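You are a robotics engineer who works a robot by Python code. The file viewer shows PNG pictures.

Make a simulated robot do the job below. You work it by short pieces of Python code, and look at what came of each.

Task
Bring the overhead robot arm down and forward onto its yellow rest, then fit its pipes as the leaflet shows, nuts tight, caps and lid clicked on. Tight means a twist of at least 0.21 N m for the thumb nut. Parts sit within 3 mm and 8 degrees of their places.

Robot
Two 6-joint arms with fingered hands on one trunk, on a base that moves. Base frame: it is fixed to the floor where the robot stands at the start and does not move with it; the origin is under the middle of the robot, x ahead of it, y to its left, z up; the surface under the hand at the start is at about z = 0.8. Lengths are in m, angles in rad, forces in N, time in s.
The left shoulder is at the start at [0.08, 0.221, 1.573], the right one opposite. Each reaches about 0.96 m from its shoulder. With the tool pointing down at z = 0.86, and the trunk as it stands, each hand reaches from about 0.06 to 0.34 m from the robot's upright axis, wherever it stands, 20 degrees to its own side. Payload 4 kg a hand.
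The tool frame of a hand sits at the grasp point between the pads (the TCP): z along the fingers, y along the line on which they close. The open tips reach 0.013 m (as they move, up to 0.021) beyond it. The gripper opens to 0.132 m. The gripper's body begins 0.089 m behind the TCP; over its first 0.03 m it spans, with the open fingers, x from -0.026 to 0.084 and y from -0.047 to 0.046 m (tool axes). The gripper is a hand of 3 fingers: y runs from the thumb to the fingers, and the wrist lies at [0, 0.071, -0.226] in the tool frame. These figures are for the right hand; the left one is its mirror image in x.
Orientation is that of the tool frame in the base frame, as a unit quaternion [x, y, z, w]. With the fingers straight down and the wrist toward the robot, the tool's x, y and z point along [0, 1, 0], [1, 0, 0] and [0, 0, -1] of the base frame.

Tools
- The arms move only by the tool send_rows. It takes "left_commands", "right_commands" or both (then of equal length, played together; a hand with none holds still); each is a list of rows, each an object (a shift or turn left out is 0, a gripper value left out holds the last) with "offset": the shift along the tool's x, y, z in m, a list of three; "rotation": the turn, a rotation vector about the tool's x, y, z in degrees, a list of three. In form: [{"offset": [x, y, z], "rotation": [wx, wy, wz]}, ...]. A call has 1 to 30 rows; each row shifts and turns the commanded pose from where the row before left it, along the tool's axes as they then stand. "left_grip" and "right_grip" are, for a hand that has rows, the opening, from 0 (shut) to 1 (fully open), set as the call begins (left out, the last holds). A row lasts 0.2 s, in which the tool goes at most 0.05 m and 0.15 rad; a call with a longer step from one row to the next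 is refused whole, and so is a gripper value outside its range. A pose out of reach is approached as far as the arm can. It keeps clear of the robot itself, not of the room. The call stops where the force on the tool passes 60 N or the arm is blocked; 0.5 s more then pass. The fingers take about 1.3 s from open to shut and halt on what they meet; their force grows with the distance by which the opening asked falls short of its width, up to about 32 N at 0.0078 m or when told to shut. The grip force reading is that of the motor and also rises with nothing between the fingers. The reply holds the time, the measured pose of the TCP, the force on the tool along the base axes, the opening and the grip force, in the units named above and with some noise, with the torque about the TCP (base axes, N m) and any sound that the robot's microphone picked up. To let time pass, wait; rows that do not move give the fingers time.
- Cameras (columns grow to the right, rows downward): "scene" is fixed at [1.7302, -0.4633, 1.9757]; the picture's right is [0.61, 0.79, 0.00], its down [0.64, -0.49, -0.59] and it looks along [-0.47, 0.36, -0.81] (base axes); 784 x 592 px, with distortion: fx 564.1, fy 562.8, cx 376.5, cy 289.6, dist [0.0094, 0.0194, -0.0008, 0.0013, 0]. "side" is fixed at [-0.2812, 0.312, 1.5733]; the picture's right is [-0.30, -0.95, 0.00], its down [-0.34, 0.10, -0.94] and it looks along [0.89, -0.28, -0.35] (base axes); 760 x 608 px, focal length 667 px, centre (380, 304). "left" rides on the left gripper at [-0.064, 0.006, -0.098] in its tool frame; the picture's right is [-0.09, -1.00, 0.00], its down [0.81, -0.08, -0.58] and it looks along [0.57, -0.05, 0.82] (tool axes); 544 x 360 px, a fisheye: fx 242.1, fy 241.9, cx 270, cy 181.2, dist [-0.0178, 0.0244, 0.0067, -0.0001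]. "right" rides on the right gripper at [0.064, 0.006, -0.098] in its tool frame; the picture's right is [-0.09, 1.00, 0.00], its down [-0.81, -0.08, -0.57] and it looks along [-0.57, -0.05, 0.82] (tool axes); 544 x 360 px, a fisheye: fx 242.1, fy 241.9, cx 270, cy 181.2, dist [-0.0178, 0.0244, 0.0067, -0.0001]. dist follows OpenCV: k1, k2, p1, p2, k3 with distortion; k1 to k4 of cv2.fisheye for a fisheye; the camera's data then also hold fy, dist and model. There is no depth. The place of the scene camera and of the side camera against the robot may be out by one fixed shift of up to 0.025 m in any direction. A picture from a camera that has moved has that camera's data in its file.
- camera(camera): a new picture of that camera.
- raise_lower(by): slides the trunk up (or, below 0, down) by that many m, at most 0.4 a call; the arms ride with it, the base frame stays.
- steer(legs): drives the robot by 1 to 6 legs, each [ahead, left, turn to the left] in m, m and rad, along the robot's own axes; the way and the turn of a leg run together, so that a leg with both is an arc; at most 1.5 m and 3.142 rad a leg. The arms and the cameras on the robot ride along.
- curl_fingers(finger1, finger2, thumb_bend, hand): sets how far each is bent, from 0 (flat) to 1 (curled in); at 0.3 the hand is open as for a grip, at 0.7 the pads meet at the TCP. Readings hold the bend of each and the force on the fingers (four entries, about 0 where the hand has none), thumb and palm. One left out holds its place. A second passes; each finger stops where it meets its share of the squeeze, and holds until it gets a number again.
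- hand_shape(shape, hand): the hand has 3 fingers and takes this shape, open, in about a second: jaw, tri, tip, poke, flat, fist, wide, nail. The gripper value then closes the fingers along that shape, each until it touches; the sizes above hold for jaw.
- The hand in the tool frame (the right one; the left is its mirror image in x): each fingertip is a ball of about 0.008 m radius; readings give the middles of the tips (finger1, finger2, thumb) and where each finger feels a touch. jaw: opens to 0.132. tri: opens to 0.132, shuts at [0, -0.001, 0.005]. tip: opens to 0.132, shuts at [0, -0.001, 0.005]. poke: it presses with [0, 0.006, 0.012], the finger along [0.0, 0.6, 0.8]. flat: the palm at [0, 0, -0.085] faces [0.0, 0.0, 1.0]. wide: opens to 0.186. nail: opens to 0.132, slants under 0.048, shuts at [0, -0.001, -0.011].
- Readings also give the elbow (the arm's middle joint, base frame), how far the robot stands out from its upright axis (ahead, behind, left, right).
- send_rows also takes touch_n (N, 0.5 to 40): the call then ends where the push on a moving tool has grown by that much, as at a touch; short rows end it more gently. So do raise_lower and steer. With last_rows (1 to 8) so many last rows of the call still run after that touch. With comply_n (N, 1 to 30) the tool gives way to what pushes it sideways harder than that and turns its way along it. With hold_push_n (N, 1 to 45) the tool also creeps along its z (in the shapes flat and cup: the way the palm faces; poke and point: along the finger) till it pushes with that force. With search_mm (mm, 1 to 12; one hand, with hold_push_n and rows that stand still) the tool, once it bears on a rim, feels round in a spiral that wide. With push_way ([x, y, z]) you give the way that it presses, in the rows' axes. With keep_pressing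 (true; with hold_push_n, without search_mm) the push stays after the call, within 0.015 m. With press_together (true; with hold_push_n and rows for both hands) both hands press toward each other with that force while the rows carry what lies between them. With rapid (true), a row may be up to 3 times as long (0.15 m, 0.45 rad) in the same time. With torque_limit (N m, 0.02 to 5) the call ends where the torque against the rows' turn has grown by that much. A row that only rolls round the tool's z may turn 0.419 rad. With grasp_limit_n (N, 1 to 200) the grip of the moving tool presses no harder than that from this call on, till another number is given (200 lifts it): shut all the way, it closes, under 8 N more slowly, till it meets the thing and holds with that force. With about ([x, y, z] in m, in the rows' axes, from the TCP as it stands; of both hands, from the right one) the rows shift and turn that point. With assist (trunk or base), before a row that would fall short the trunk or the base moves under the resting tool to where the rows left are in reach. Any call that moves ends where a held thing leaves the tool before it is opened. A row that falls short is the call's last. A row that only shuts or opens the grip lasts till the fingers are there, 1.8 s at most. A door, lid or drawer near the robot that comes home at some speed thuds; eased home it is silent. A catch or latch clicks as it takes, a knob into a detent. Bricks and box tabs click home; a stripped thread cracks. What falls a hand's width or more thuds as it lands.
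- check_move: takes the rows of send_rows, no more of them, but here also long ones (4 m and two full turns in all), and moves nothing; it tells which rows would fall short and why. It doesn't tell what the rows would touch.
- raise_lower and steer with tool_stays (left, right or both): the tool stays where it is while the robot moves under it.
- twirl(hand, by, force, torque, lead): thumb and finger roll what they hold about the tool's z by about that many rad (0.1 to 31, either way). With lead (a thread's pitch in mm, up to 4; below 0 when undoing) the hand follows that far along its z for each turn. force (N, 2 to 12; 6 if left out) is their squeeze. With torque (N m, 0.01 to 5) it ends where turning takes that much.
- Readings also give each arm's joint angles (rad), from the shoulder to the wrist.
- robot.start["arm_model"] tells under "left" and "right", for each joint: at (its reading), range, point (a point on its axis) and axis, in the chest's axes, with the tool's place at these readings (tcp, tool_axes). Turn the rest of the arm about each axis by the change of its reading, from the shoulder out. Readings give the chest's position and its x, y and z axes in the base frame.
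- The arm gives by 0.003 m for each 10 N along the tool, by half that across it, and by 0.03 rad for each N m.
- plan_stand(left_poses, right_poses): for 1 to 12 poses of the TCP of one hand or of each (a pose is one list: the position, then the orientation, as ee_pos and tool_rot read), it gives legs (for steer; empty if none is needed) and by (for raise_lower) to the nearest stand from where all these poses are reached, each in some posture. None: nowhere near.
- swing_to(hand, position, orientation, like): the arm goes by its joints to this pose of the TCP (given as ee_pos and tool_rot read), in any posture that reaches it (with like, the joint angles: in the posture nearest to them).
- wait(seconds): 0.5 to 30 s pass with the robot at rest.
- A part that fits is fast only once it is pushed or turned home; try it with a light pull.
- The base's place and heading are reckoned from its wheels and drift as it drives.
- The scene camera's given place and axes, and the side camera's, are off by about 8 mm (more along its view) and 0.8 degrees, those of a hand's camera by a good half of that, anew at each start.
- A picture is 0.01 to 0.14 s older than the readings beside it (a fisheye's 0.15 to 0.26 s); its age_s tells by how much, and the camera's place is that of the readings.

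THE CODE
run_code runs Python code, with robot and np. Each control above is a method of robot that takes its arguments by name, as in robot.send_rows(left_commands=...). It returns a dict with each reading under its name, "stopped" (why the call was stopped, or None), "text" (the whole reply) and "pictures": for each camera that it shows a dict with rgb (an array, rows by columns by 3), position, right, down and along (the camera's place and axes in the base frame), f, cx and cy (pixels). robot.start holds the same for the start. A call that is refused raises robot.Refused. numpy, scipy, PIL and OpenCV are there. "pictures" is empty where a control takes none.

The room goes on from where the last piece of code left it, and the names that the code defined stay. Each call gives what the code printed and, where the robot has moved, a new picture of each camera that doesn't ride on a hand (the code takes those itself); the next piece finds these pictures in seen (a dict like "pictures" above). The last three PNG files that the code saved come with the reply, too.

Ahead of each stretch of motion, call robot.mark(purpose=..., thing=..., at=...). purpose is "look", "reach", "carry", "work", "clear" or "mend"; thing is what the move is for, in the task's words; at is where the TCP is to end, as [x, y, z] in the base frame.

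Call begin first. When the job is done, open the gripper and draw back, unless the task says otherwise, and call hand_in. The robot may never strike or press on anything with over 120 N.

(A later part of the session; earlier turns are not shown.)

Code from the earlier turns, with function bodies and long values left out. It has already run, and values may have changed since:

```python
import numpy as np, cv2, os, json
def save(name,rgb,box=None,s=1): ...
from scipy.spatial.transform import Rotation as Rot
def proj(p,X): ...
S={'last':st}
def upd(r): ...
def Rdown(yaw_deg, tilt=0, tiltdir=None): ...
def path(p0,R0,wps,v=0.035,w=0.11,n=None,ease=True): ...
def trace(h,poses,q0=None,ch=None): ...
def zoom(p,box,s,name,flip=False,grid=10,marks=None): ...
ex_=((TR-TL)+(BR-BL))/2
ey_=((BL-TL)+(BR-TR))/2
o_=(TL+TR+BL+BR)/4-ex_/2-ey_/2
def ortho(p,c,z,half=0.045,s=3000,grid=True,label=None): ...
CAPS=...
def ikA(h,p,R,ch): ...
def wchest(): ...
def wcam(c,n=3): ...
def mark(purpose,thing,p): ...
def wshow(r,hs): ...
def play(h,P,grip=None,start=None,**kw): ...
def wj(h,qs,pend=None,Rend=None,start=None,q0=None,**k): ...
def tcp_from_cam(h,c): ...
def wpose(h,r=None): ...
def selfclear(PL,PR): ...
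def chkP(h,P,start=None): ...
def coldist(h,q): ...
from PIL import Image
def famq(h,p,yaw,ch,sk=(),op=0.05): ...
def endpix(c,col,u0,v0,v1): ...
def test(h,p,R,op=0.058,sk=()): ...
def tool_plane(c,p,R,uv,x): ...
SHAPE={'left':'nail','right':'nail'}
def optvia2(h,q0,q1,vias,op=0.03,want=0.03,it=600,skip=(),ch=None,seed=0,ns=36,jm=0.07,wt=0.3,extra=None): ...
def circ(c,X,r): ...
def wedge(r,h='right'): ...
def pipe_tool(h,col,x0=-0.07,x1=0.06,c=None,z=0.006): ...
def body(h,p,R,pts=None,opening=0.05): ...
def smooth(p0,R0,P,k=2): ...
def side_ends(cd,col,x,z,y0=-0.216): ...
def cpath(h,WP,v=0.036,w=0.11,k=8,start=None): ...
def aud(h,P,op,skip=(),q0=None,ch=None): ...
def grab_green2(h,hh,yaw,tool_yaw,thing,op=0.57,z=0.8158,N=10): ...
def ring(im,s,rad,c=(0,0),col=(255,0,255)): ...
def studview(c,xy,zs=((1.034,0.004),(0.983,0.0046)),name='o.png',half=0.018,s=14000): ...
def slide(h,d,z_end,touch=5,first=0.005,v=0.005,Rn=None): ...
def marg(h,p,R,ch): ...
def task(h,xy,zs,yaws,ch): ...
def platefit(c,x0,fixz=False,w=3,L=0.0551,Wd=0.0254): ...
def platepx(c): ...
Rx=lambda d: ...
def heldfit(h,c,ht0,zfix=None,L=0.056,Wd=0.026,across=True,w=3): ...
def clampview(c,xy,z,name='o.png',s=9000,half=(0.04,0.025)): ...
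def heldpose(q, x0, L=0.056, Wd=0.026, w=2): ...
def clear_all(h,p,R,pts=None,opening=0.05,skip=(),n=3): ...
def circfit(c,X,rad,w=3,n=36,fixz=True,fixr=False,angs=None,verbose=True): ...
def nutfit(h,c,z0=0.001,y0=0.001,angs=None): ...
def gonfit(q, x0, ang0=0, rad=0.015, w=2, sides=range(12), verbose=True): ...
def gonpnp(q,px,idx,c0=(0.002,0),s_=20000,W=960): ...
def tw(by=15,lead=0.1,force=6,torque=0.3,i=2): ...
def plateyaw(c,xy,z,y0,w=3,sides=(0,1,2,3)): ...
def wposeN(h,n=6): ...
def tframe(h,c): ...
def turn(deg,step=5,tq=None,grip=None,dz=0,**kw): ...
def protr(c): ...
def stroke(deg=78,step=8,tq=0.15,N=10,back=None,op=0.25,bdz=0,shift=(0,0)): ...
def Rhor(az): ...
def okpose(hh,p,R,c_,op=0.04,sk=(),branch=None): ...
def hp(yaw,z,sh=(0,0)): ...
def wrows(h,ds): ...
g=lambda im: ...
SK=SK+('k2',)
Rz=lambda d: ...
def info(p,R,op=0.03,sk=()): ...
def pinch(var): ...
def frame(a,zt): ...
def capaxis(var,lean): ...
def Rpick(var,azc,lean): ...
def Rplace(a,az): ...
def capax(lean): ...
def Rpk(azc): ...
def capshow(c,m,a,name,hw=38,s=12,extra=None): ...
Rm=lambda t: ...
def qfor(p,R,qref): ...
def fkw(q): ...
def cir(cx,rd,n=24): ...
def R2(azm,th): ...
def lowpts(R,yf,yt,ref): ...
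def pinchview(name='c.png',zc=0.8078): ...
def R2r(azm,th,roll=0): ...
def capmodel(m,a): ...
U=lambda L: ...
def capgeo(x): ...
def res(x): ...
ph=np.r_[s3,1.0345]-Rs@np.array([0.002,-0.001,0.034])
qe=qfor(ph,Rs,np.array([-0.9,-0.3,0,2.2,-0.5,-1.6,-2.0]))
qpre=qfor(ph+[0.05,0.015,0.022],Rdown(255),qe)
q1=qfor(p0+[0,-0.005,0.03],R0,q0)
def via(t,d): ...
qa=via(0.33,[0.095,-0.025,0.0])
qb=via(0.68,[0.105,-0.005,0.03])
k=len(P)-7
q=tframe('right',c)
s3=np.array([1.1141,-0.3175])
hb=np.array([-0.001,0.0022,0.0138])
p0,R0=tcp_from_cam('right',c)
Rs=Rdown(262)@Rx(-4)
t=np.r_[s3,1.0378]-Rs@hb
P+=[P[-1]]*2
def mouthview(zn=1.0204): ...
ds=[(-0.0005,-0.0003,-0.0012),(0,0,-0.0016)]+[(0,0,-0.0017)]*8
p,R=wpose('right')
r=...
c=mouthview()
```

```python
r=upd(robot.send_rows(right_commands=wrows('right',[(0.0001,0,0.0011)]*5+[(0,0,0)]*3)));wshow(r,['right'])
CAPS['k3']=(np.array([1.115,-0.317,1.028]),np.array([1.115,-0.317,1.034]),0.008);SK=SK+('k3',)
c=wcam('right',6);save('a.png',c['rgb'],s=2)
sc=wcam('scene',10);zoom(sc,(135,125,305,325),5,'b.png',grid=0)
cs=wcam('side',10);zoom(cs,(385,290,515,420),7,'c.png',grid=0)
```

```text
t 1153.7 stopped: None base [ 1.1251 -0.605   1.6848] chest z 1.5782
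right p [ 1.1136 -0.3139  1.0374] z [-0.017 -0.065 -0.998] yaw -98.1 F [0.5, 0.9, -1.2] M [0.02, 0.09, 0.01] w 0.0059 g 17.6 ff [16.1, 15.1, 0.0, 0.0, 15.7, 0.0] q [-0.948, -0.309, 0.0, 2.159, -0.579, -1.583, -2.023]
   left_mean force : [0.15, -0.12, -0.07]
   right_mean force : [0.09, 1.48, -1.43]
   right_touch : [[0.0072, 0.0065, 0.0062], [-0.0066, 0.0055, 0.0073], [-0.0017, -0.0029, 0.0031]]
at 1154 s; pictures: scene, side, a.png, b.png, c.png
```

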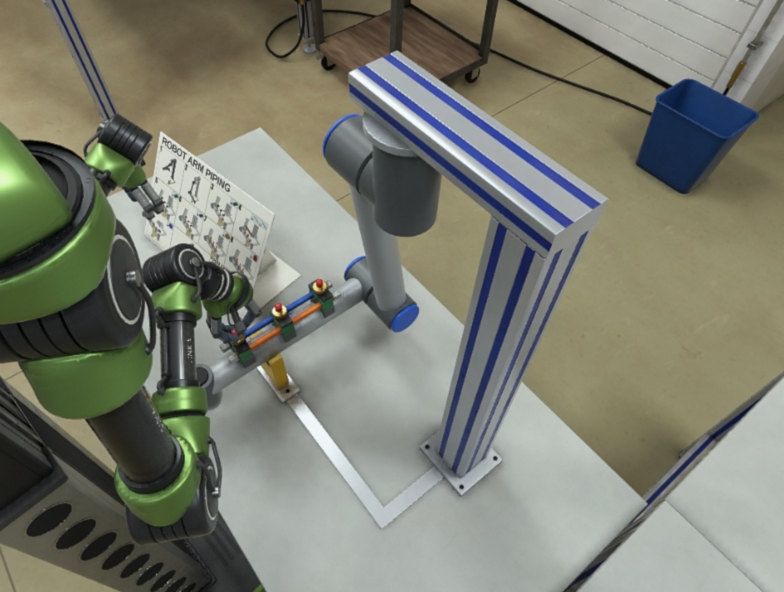

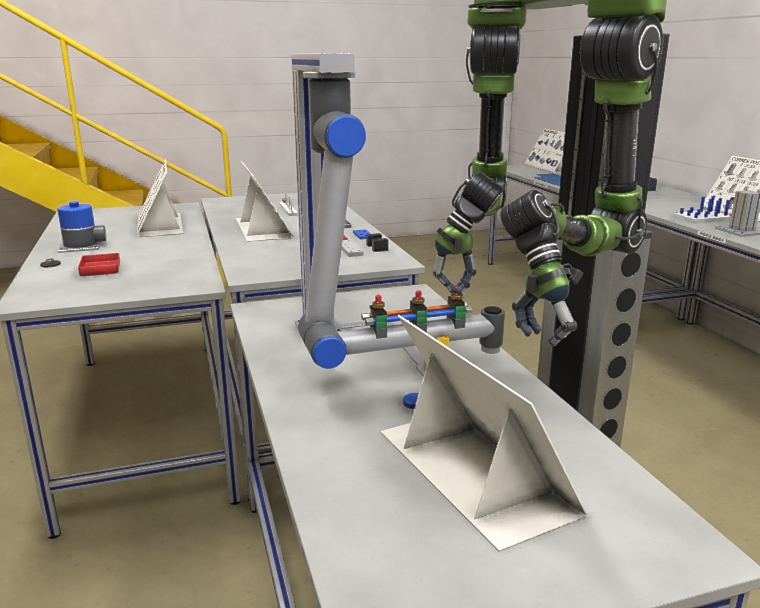

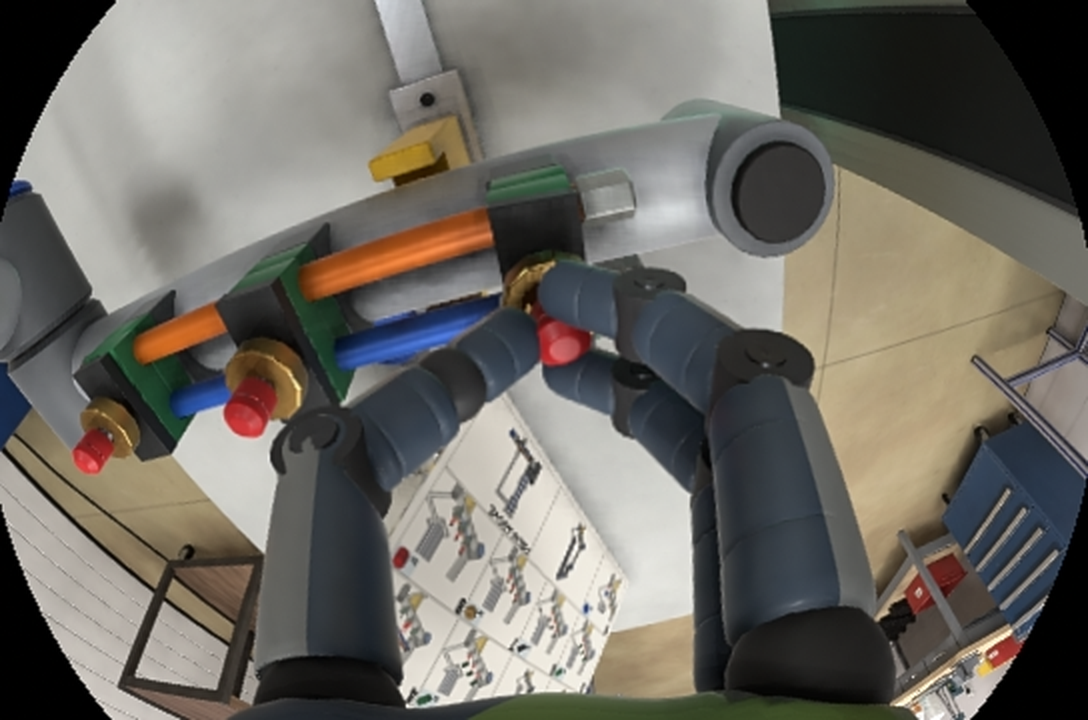

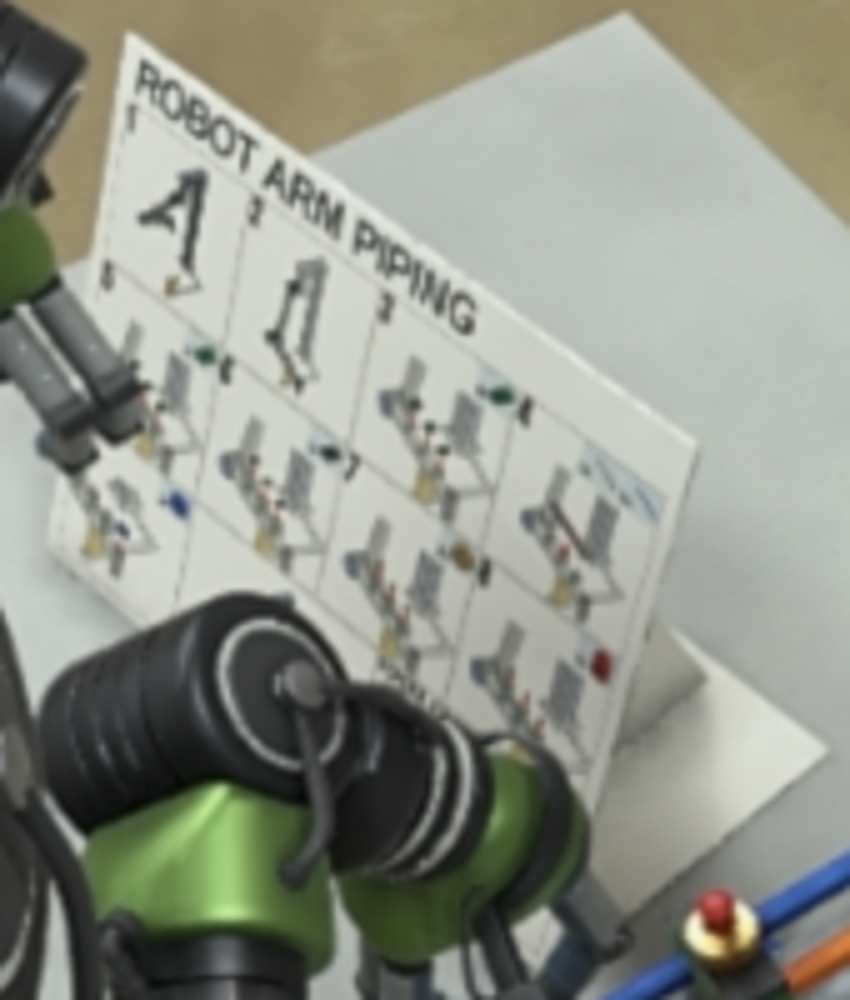

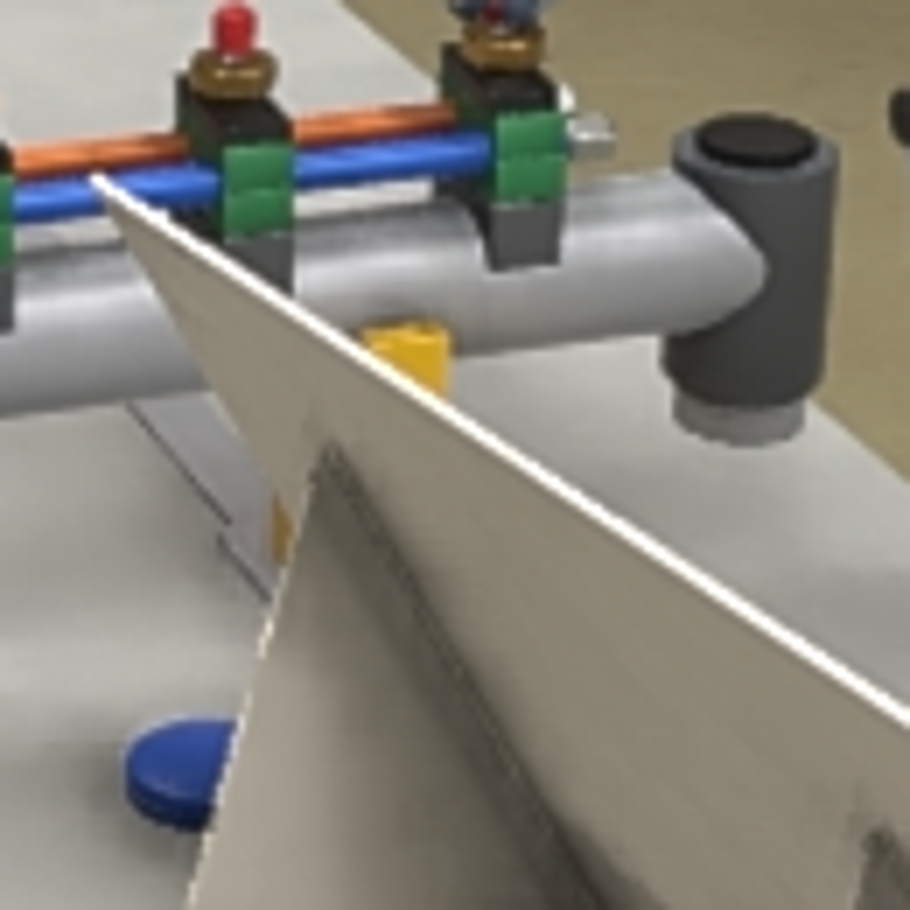

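```python
print(o_,ex_,ey_)
LID=np.array([1.010,-0.1725]);ch=wchest();SH0=dict(SHAPE);SHAPE['left']='tip'
for h,ys in (('right',range(215,275,6)),('right',range(60,125,8)),('left',range(235,330,6))):
    for y in ys:
        R=Rdown(y);p=np.r_[LID,0.8155];out=[]
        for q_,mg,pts in ikA(h,p,R,ch):
            if q_[5]<0: out.append((round(q_[6],2),round(mg,2),round(coldist(h,q_),3),clear_all(h,p,R,pts,0.068,(),4)))
        print(h,y,out)
```

```text
[ 0.5022 -0.171   1.0654] [ 0.4179  0.0732 -0.0001] [ 0.0282 -0.1496 -0.261 ]
right 215 []
right 221 []
right 227 [(np.float64(-1.1), np.float64(0.49), np.float64(0.283), [('fing-leaf', 0.0), ('cam-fore', 0.012), ('cam-restL', 0.015), ('hand-leaf', 0.019)])]
right 233 [(np.float64(-1.19), np.float64(0.57), np.float64(0.273), [('fing-leaf', 0.002), ('cam-fore', 0.007), ('cam-restL', 0.017), ('hand-leaf', 0.021)])]
right 239 [(np.float64(-1.28), np.float64(0.63), np.float64(0.265), [('cam-fore', 0.003), ('fing-leaf', 0.007), ('cam-restL', 0.02), ('cam-c2', 0.022)])]
right 245 [(np.float64(-1.37), np.float64(0.69), np.float64(0.257), [('cam-fore', -0.001), ('fing-leaf', 0.012), ('cam-c2', 0.021), ('hand-leaf', 0.024)])]
right 251 [(np.float64(-1.47), np.float64(0.74), np.float64(0.25), [('cam-fore', -0.004), ('fing-leaf', 0.018), ('cam-c2', 0.021), ('hand-leaf', 0.025)])]
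right 257 [(np.float64(-1.56), np.float64(0.78), np.float64(0.244), [('cam-fore', -0.006), ('cam-c2', 0.022), ('fing-leaf', 0.024), ('hand-leaf', 0.025)])]
right 263 [(np.float64(-1.66), np.float64(0.82), np.float64(0.239), [('cam-fore', -0.008), ('cam-c2', 0.024), ('fore-k3', 0.025), ('hand-leaf', 0.025)])]
right 269 [(np.float64(-1.77), np.float64(0.85), np.float64(0.234), [('cam-fore', -0.009), ('fore-k3', 0.02), ('hand-leaf', 0.025), ('fore-s3', 0.026)])]
right 60 []
right 68 []
right 76 []
right 84 []
right 92 []
right 100 []
right 108 []
right 116 []
right 124 []
left 235 [(np.float64(2.43), np.float64(0.57), np.float64(0.186), [('fing-leaf', 0.004), ('cam-leaf', 0.015), ('hand-leaf', 0.021), ('hand-fore', 0.029)])]
left 241 [(np.float64(2.64), np.float64(0.37), np.float64(0.184), [('fing-leaf', 0.008), ('cam-leaf', 0.009), ('hand-leaf', 0.023), ('hand-fore', 0.029)])]
left 247 [(np.float64(2.86), np.float64(0.14), np.float64(0.183), [('cam-leaf', 0.003), ('fing-leaf', 0.014), ('hand-leaf', 0.024), ('hand-fore', 0.029)])]
left 253 []
left 259 [(np.float64(-2.93), np.float64(0.07), np.float64(0.182), [('cam-leaf', -0.008), ('hand-leaf', 0.025), ('fing-leaf', 0.026), ('hand-fore', 0.029)])]
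left 265 [(np.float64(-2.7), np.float64(0.31), np.float64(0.182), [('cam-leaf', -0.012), ('hand-leaf', 0.025), ('hand-fore', 0.029), ('hand-c2', 0.029)])]
left 271 [(np.float64(-2.49), np.float64(0.51), np.float64(0.183), [('cam-leaf', -0.014), ('hand-leaf', 0.025), ('hand-c2', 0.026), ('hand-fore', 0.029)])]
left 277 [(np.float64(-2.3), np.float64(0.7), np.float64(0.185), [('cam-leaf', -0.012), ('hand-c2', 0.023), ('hand-u2', 0.025), ('hand-p2', 0.025)])]
left 283 [(np.float64(-2.15), np.float64(0.86), np.float64(0.187), [('cam-leaf', -0.008), ('hand-c2', 0.019), ('hand-u2', 0.022), ('hand-p2', 0.022)])]
left 289 [(np.float64(-2.01), np.float64(0.99), np.float64(0.19), [('cam-leaf', -0.003), ('hand-c2', 0.016), ('hand-u2', 0.018), ('hand-p2', 0.018)])]
left 295 [(np.float64(-1.89), np.float64(1.11), np.float64(0.193), [('cam-leaf', 0.003), ('hand-c2', 0.013), ('wrist-p2', 0.014), ('hand-u2', 0.015)])]
left 301 [(np.float64(-1.78), np.float64(1.11), np.float64(0.196), [('wrist-p2', 0.009), ('cam-leaf', 0.009), ('hand-c2', 0.01), ('wrist-n2', 0.011)])]
left 307 [(np.float64(-1.68), np.float64(1.04), np.float64(0.201), [('wrist-p2', 0.003), ('wrist-n2', 0.004), ('wrist-k2', 0.007), ('hand-c2', 0.008)])]
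left 313 [(np.float64(-1.59), np.float64(0.97), np.float64(0.205), [('wrist-n2', -0.002), ('wrist-p2', -0.001), ('wrist-k2', 0.001), ('wrist-s2', 0.005)])]
left 319 [(np.float64(-1.5), np.float64(0.9), np.float64(0.21), [('wrist-n2', -0.007), ('wrist-p2', -0.005), ('wrist-k2', -0.004), ('wrist-s2', 0.0)])]
left 325 [(np.float64(-1.41), np.float64(0.83), np.float64(0.216), [('wrist-n2', -0.011), ('wrist-k2', -0.009), ('wrist-p2', -0.008), ('wrist-s2', -0.004)])]
at 1154 s; pictures: none, as the robot has not moved
```

```python
pl,Rl=wpose('left')
box=np.array([pl+Rl@np.array([x,y,z]) for x in (-0.084,-0.052) for y in (-0.012,0.024) for z in (-0.089,-0.122)])
zoom(cs,(500,230,610,350),8,'a.png',grid=0,marks=proj(cs,np.r_[box,[pl+Rl@np.array([-0.064,0.006,-0.098])]]))
edge=np.array([o_+ex_+ey_*t for t in np.linspace(0,1,11)])
cl=wcam('left',8)
lidc=np.r_[cir(np.r_[LID,0.8005],0.0285,36),cir(np.r_[LID,0.8125],0.0285,36)]
zoom(cl,(60,60,170,170),8,'b.png',grid=0,marks=proj(cl,np.r_[edge,lidc]))
zoom(cs,(375,305,455,435),7,'c.png',grid=0,marks=proj(cs,np.r_[edge,lidc]))
```

```text
at 1154 s; pictures: a.png, b.png, c.png
```

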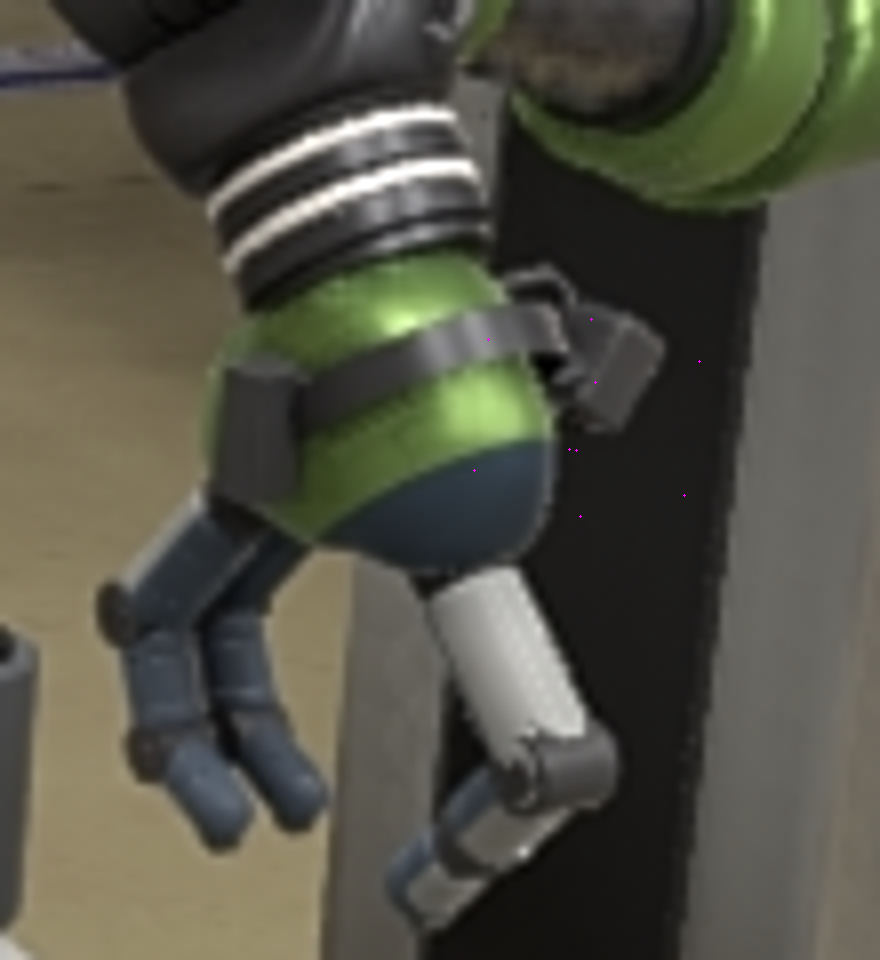

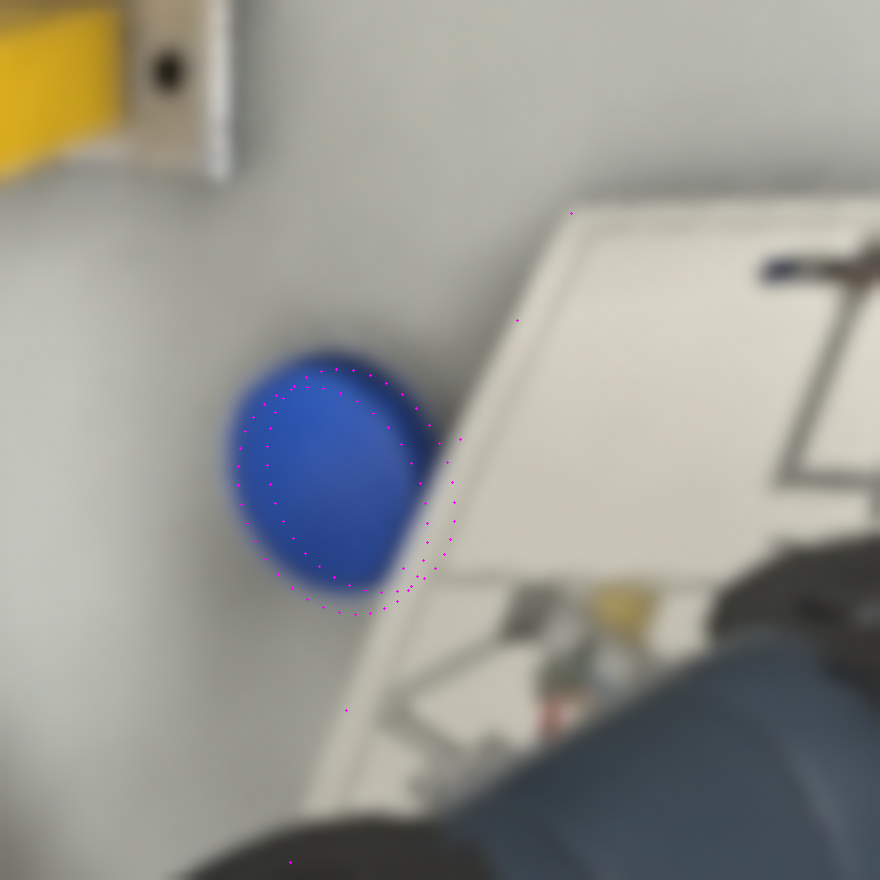

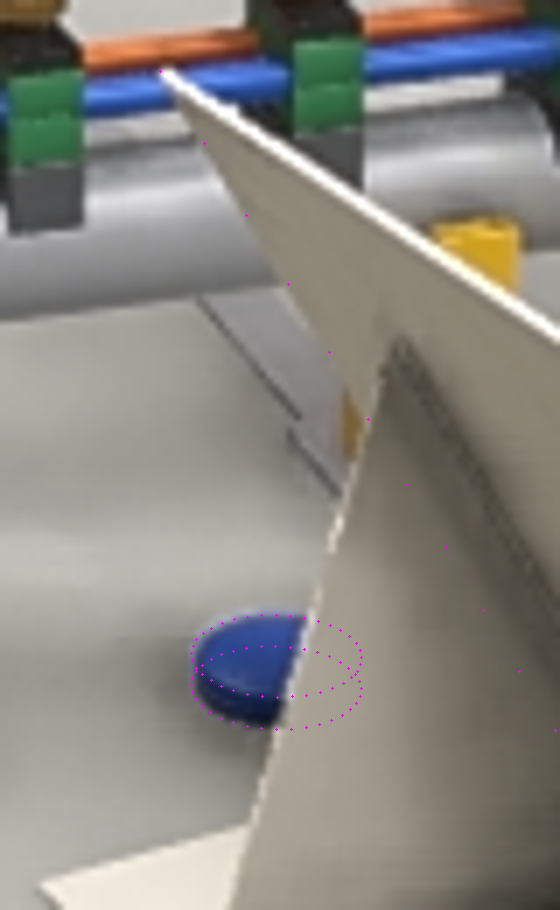

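```python
r=upd(robot.send_rows(right_commands=wrows('right',[(0,0.0002,0.0009),(0,0,0),(0,0,0)])));wshow(r,['right'])
SHAPE['left']='nail'
Ry=lambda d:Rot.from_euler('y',d,degrees=True).as_matrix()
p0,R0=wpose('right');Rg=Rdown(233)@Ry(1)@Rx(-1)
ph=np.r_[LID+[-0.004,0.002],0.858]
P=[(p0+[0,0,-0.001],R0),(p0+[0,0,-0.0005],R0),(p0+[0,0,0.006],R0)]
P+=cpath('right',[(p0+[-0.004,0.001,0.028],262),((1.05,-0.27,1.075),255),((1.005,-0.195,1.0),243),(ph+[-0.003,0,0.06],Rg),(ph,Rg)],start=P[-1],v=0.032,k=8)
P+=[P[-1]]*2
aud('right',P[:6],0.068,skip=('n3','p3','s3','u3','k3'));aud('right',P[5:],0.068);print(len(P),chkP('right',P,(p0,R0)))
tr=trace('right',P)
for (p_,R_),t in list(zip(P,tr))[4:]: print(p_.round(3),t[0][5].round(2),clear_all('right',p_,R_,t[2],0.068,(),3))
```

```text
t 1154.7 stopped: None base [ 1.125  -0.605   1.6848] chest z 1.5783
right p [ 1.1151 -0.3129  1.0379] z [-0.016 -0.066 -0.998] yaw -98.1 F [-0.2, 1.9, -3.2] M [-0.02, -0.03, 0.02] w 0.0059 g 17.8 ff [14.9, 15.6, 0.0, 0.1, 15.0, 0.1] q [-0.946, -0.309, 0.0, 2.159, -0.579, -1.583, -2.025]
   left_mean force : [0.46, -0.39, -0.06]
   right_mean force : [0.04, 0.95, -2.64]
   right_touch : [[0.0071, 0.0074, 0.0054], [-0.0067, 0.0053, 0.0082], [-0.0013, -0.0038, 0.0025]]
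right 6 clear [24, 25, 30, 40, 40, 44] (0.024, 'fing-k2') ikerr 0.0001 jm 0.28 col 0.169 dq 0.09 qend [-0.97 -0.1   0.    2.07 -0.68 -1.72 -2.01]
right 13 clear [44, 54, 61, 63, 57, 40, 30, 22, 11, 5, 5, 5, 5] (0.005, 'cam-c2') ikerr 0.0 jm 0.28 col 0.169 dq 0.14 qend [-0.82  0.34  0.    0.88 -0.71 -1.32 -1.36]
18 True
[ 1.088 -0.298  1.072] -1.7 [('fing-k3', 0.031), ('fing-s3', 0.037), ('fing-n3', 0.038)]
[ 1.063 -0.28   1.074] -1.73 [('fing-k2', 0.044), ('fing-k3', 0.046), ('fing-n2', 0.049)]
[ 1.041 -0.259  1.07 ] -1.74 [('fing-k2', 0.054), ('fing-n2', 0.056), ('fing-s2', 0.059)]
[ 1.025 -0.237  1.055] -1.71 [('fing-p2', 0.061), ('fing-n2', 0.062), ('fing-k2', 0.064)]
[ 1.014 -0.218  1.034] -1.67 [('fing-p2', 0.063), ('fing-u2', 0.066), ('fing-blue', 0.067)]
[ 1.007 -0.201  1.009] -1.63 [('fing-p1', 0.057), ('fing-n1', 0.059), ('fing-blue', 0.061)]
[ 1.004 -0.187  0.982] -1.59 [('fing-p1', 0.04), ('fing-u1', 0.043), ('fing-c1', 0.047)]
[ 1.003 -0.177  0.953] -1.54 [('fing-c1', 0.03), ('fing-u1', 0.032), ('fing-p1', 0.033)]
[ 1.003 -0.171  0.923] -1.5 [('cam-p2', 0.022), ('fing-leaf', 0.024), ('fing-c1', 0.026)]
[ 1.004 -0.171  0.892] -1.42 [('cam-p2', 0.011), ('cam-u2', 0.012), ('cam-c2', 0.014)]
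[ 1.005 -0.171  0.869] -1.36 [('cam-c2', 0.005), ('cam-u2', 0.011), ('fing-leaf', 0.011)]
[ 1.006 -0.17   0.858] -1.33 [('cam-c2', 0.005), ('fing-leaf', 0.007), ('cam-u2', 0.015)]
[ 1.006 -0.17   0.858] -1.33 [('cam-c2', 0.005), ('fing-leaf', 0.007), ('cam-u2', 0.015)]
[ 1.006 -0.17   0.858] -1.33 [('cam-c2', 0.005), ('fing-leaf', 0.007), ('cam-u2', 0.015)]
at 1155 s; pictures: scene, side
```

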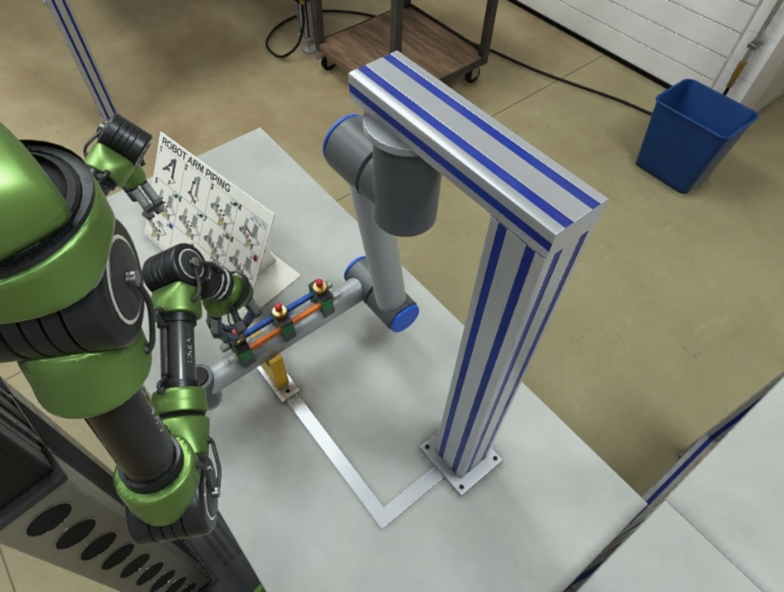

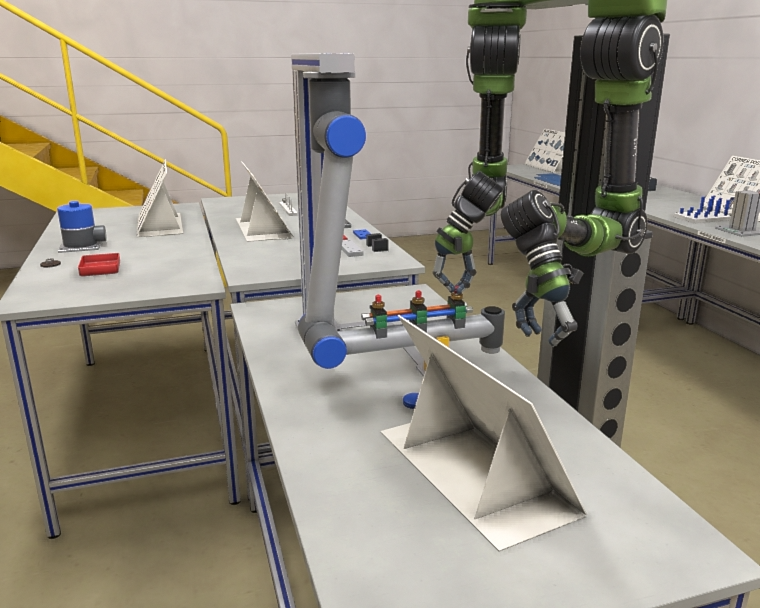

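```python
ph=np.r_[LID+[-0.005,0.002],0.872]
P=[(p0+[0,0,-0.001],R0),(p0+[0,0,-0.0005],R0),(p0+[0,0,0.006],R0)]
P+=cpath('right',[(p0+[-0.004,0.001,0.028],262),((1.05,-0.27,1.075),255),((1.005,-0.195,1.0),242),(ph+[-0.002,0,0.05],Rg),(ph,Rg)],start=P[-1],v=0.03,k=8)
P+=[P[-1]]*2
aud('right',P[5:],0.068);assert chkP('right',P,(p0,R0));print('to left arm',selfclear([wpose('left')],P))
mark('reach','blue lid',np.r_[LID,0.816])
r=play('right',P,grip=0.52,start=(p0,R0))
c=wcam('right',6);save('a.png',c['rgb'],s=2);print(r['right_fingertips'])
studview(c,LID,((0.8125,0.0285),(0.8005,0.0285)),'o.png',half=0.04,s=8000)
cs=wcam('side',6);zoom(cs,(355,250,475,420),5,'c.png',grid=0)
```

```text
right 13 clear [43, 52, 60, 61, 61, 43, 33, 25, 14, 9, 6, 6, 6] (0.006, 'cam-c2') ikerr 0.0001 jm 0.27 col 0.168 dq 0.14 qend [-0.82  0.32  0.    0.96 -0.7  -1.36 -1.39]
to left arm 0.093
t 1158.3 stopped: None base [ 1.1251 -0.605   1.6848] chest z 1.5806
right p [ 1.0045 -0.1728  0.872 ] z [ 0.005 -0.031 -0.999] yaw -126.7 F [0.2, 0.8, -0.2] M [-0.01, -0.02, -0.01] w 0.069 g 0.0 ff [0.0, 0.0, 0.1, 0.0, 0.1, 0.0] q [-0.826, 0.297, 0.0, 0.995, -0.693, -1.375, -1.401]
   left_mean force : [-0.18, -0.13, 0.36]
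   right_mean force : [0.05, 0.17, -0.08]
[[0.0125, 0.0413, 0.0049], [-0.0118, 0.0419, 0.0049], [0.0004, -0.043, 0.0042]]
at 1158 s; pictures: scene, side, a.png, o.png, c.png
```

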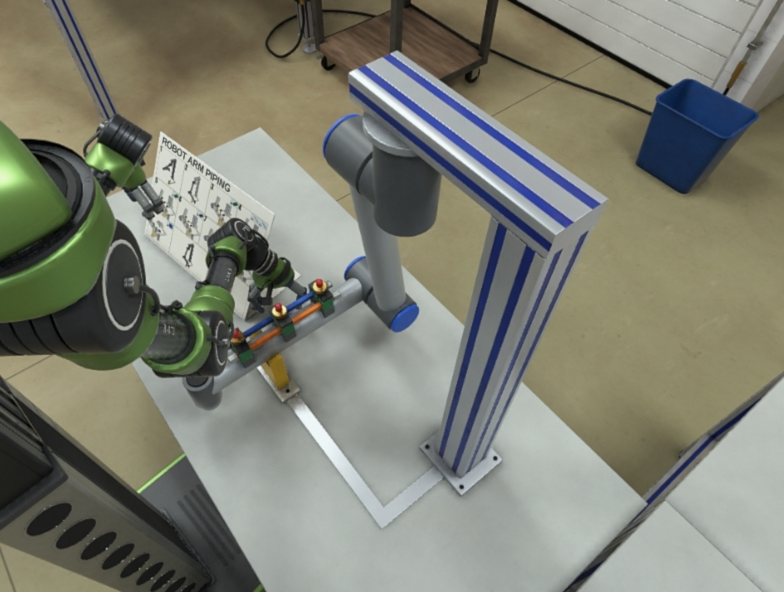

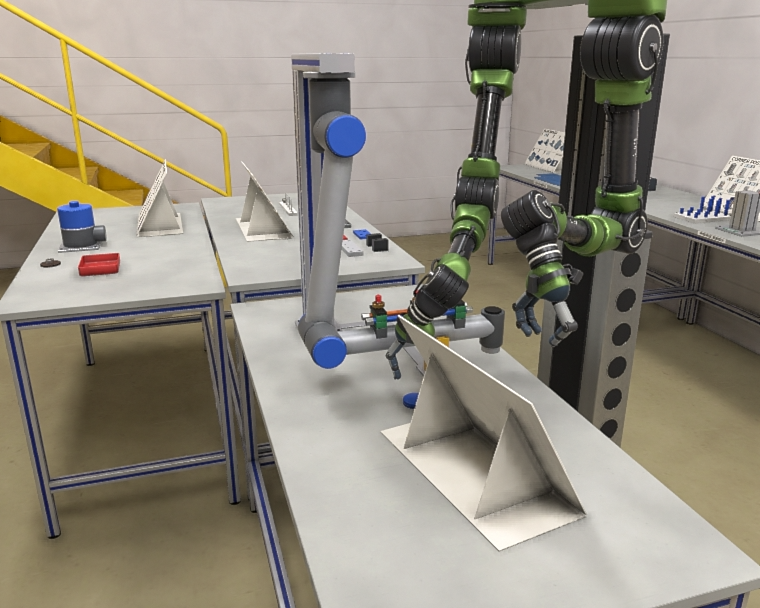

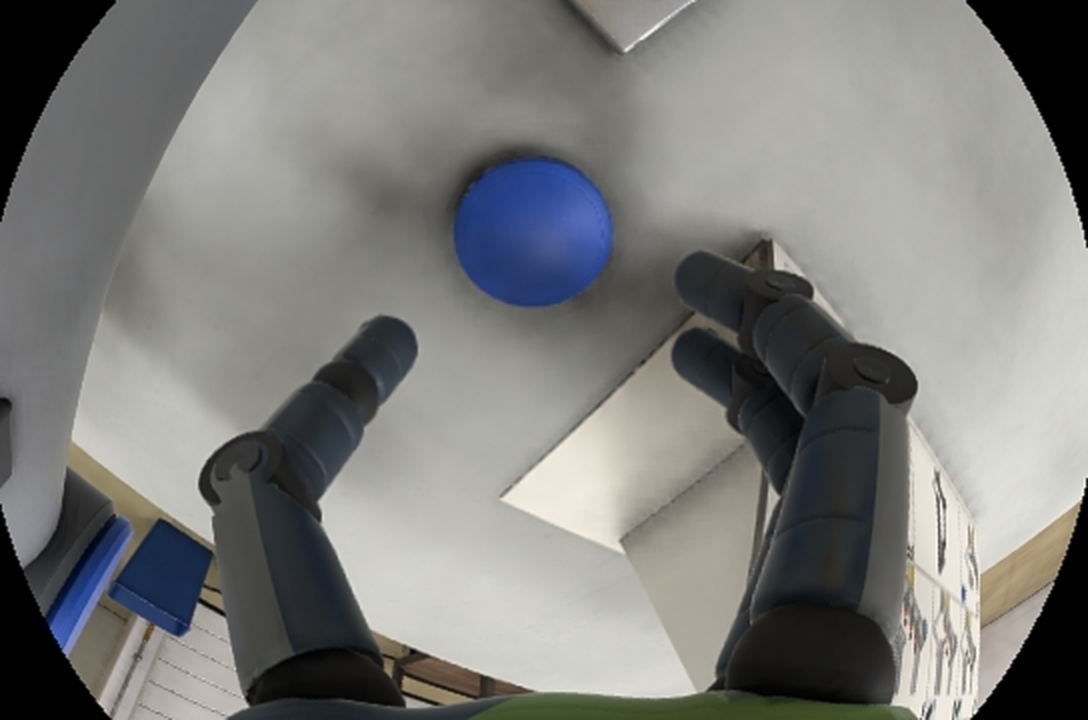

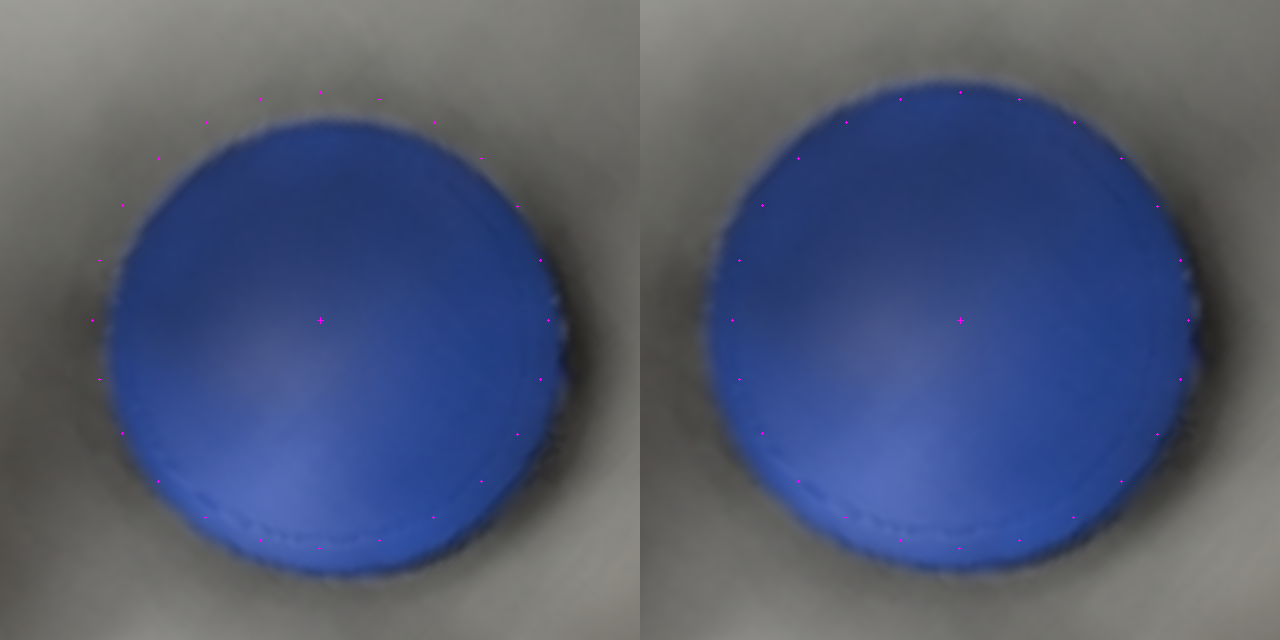

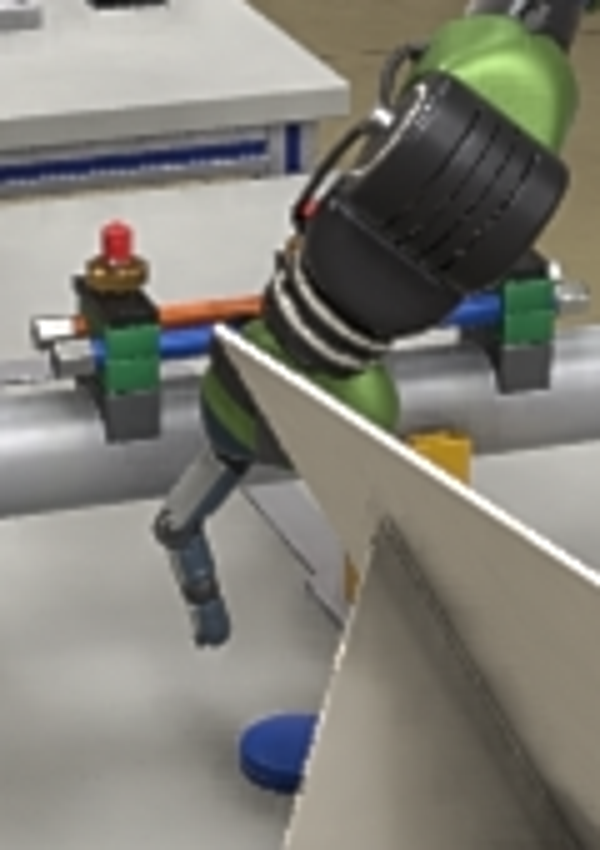

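```python
print(wpose('right'))
```

```text
(array([ 1.0045, -0.1728,  0.872 ]), array([[ 0.8022, -0.5971,  0.005 ],
       [-0.5967, -0.8019, -0.0312],
       [ 0.0226,  0.0221, -0.9995]]))
at 1158 s; pictures: none, as the robot has not moved
```

```python
c=wcam('right')
save(c['rgb'] if 'rgb' in c else c,'a.png') if False else Image.fromarray(c['rgb']).resize((1088,720),Image.LANCZOS).save('a.png')
Image.fromarray(np.hstack([ring(ortho(c,(1.0105,-0.1745),z,0.045,6000,grid=True),6000,0.029) for z in (0.800,0.811)])).save('b.png')
sc=wcam('scene');Image.fromarray(sc['rgb']).save('c.png')
```

```text
at 1158 s; pictures: a.png, b.png, c.png
```

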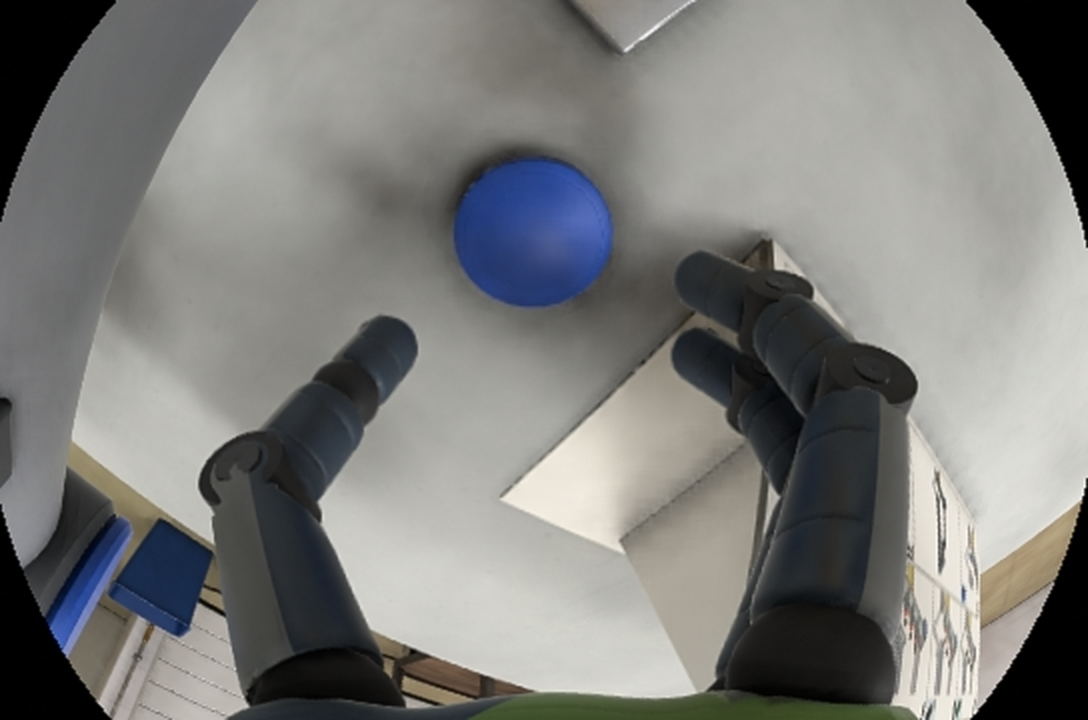

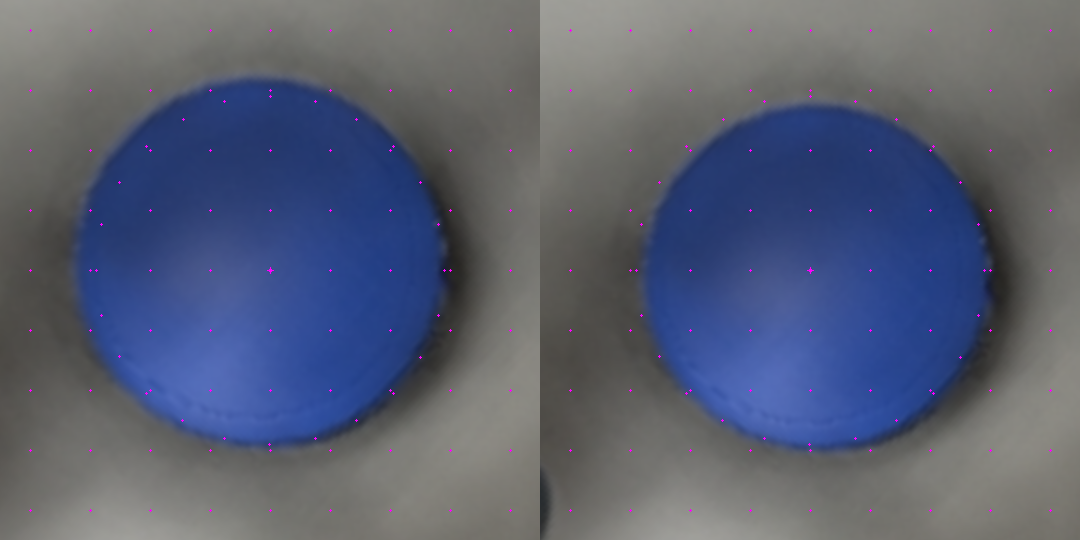

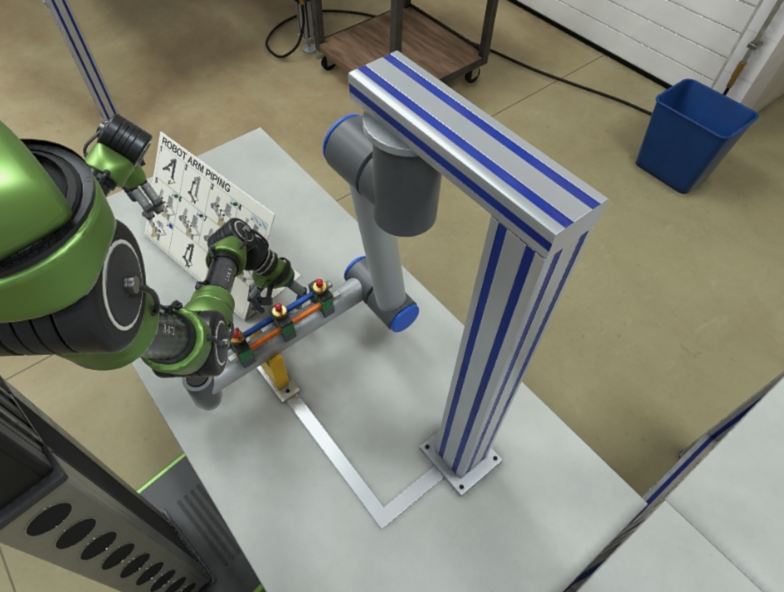

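```python
print(S['last']['right_fingertips'])
Rg_=wpose('right')[1];print(Rg.round(3))
P=path(*wpose('right'),[(np.array([1.0085,-0.174,0.850]),Rg),(np.array([1.0105,-0.1745,0.828]),Rg)],v=0.015)
for p_,R_ in P: print(p_.round(4))
P2=P+[(np.array([1.0105,-0.1745,z]),Rg) for z in (0.823,0.819,0.816,0.814)]
aud('right',P2,0.069,skip=('table',));print(chkP('right',P2))
print(list(CAPS.keys()))
```

```text
[[0.0125, 0.0413, 0.0049], [-0.0118, 0.0419, 0.0049], [0.0004, -0.043, 0.0042]]
[[ 0.799 -0.602  0.003]
 [-0.602 -0.798 -0.024]
 [ 0.017  0.017 -1.   ]]
[ 1.0059 -0.1732  0.8659]
[ 1.008  -0.1739  0.8538]
[ 1.0095 -0.1743  0.8416]
[ 1.0102 -0.1745  0.8323]
[ 1.0105 -0.1745  0.828 ]
right 9 clear [4, 3, 6, 4, 3, 3, 2, 2, 2] (0.002, 'fing-leaf') ikerr 0.0 jm 0.52 col 0.251 dq 0.07 qend [-0.82  0.44  0.    0.55 -0.76 -1.15 -1.19]
True
['upper', 'sh', 'base', 'beam', 'post', 'elbow', 'fore', 'wr', 's1', 's2', 's3', 'restL', 'restR', 'c1', 'c2', 'c3', 'orange', 'blue', 'u1', 'u2', 'u3', 'p1', 'p2', 'p3', 'n3', 'n2', 'n1', 'k1', 'k2', 'k3']
at 1158 s; pictures: scene, side
```

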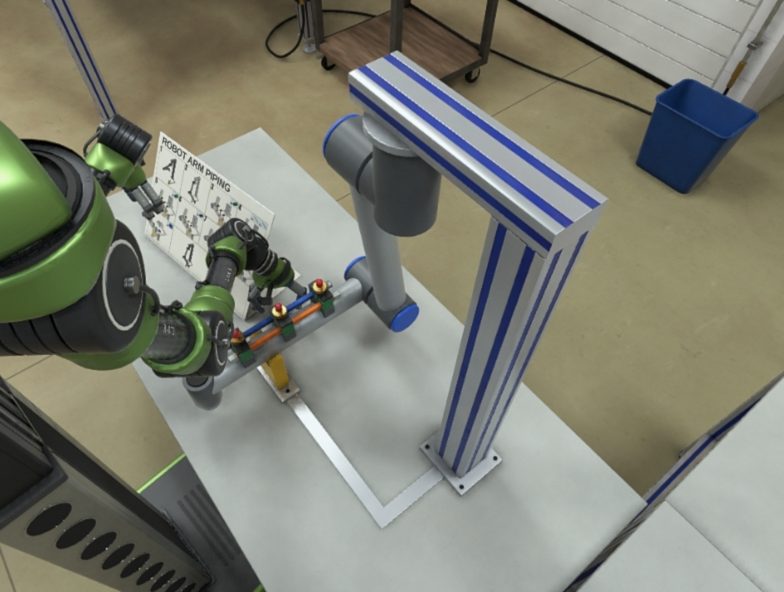

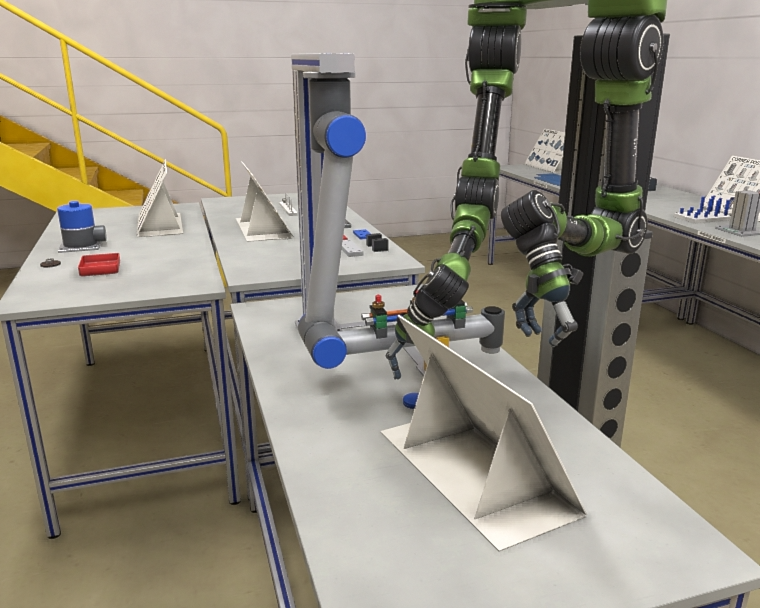

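```python
mark('reach','blue lid',(1.0105,-0.1745,0.815))
P2=P+[(np.array([1.0105,-0.1745,z]),Rg_) for z in (0.824,0.821,0.8185)]
r=play('right',P2+[P2[-1]],touch_n=3)
c=wcam('right')
Image.fromarray(c['rgb']).resize((1088,720),Image.LANCZOS).save('a.png')
Image.fromarray(np.hstack([ring(ortho(c,(1.0105,-0.1745),z,0.045,6000,grid=True),6000,0.029) for z in (0.800,0.810)])).save('b.png')
```

```text
t 1162.0 stopped: None base [ 1.1251 -0.605   1.6848] chest z 1.5806
right p [ 1.0117 -0.1733  0.8192] z [ 0.001 -0.03  -1.   ] yaw -126.8 F [-0.3, 0.5, -0.4] M [0.0, 0.02, -0.02] w 0.069 g 0.1 ff [0.0, 0.0, 0.0, 0.0, 0.0, 0.0] q [-0.82, 0.387, 0.0, 0.677, -0.737, -1.197, -1.248]
at 1162 s; pictures: scene, side, a.png, b.png
```

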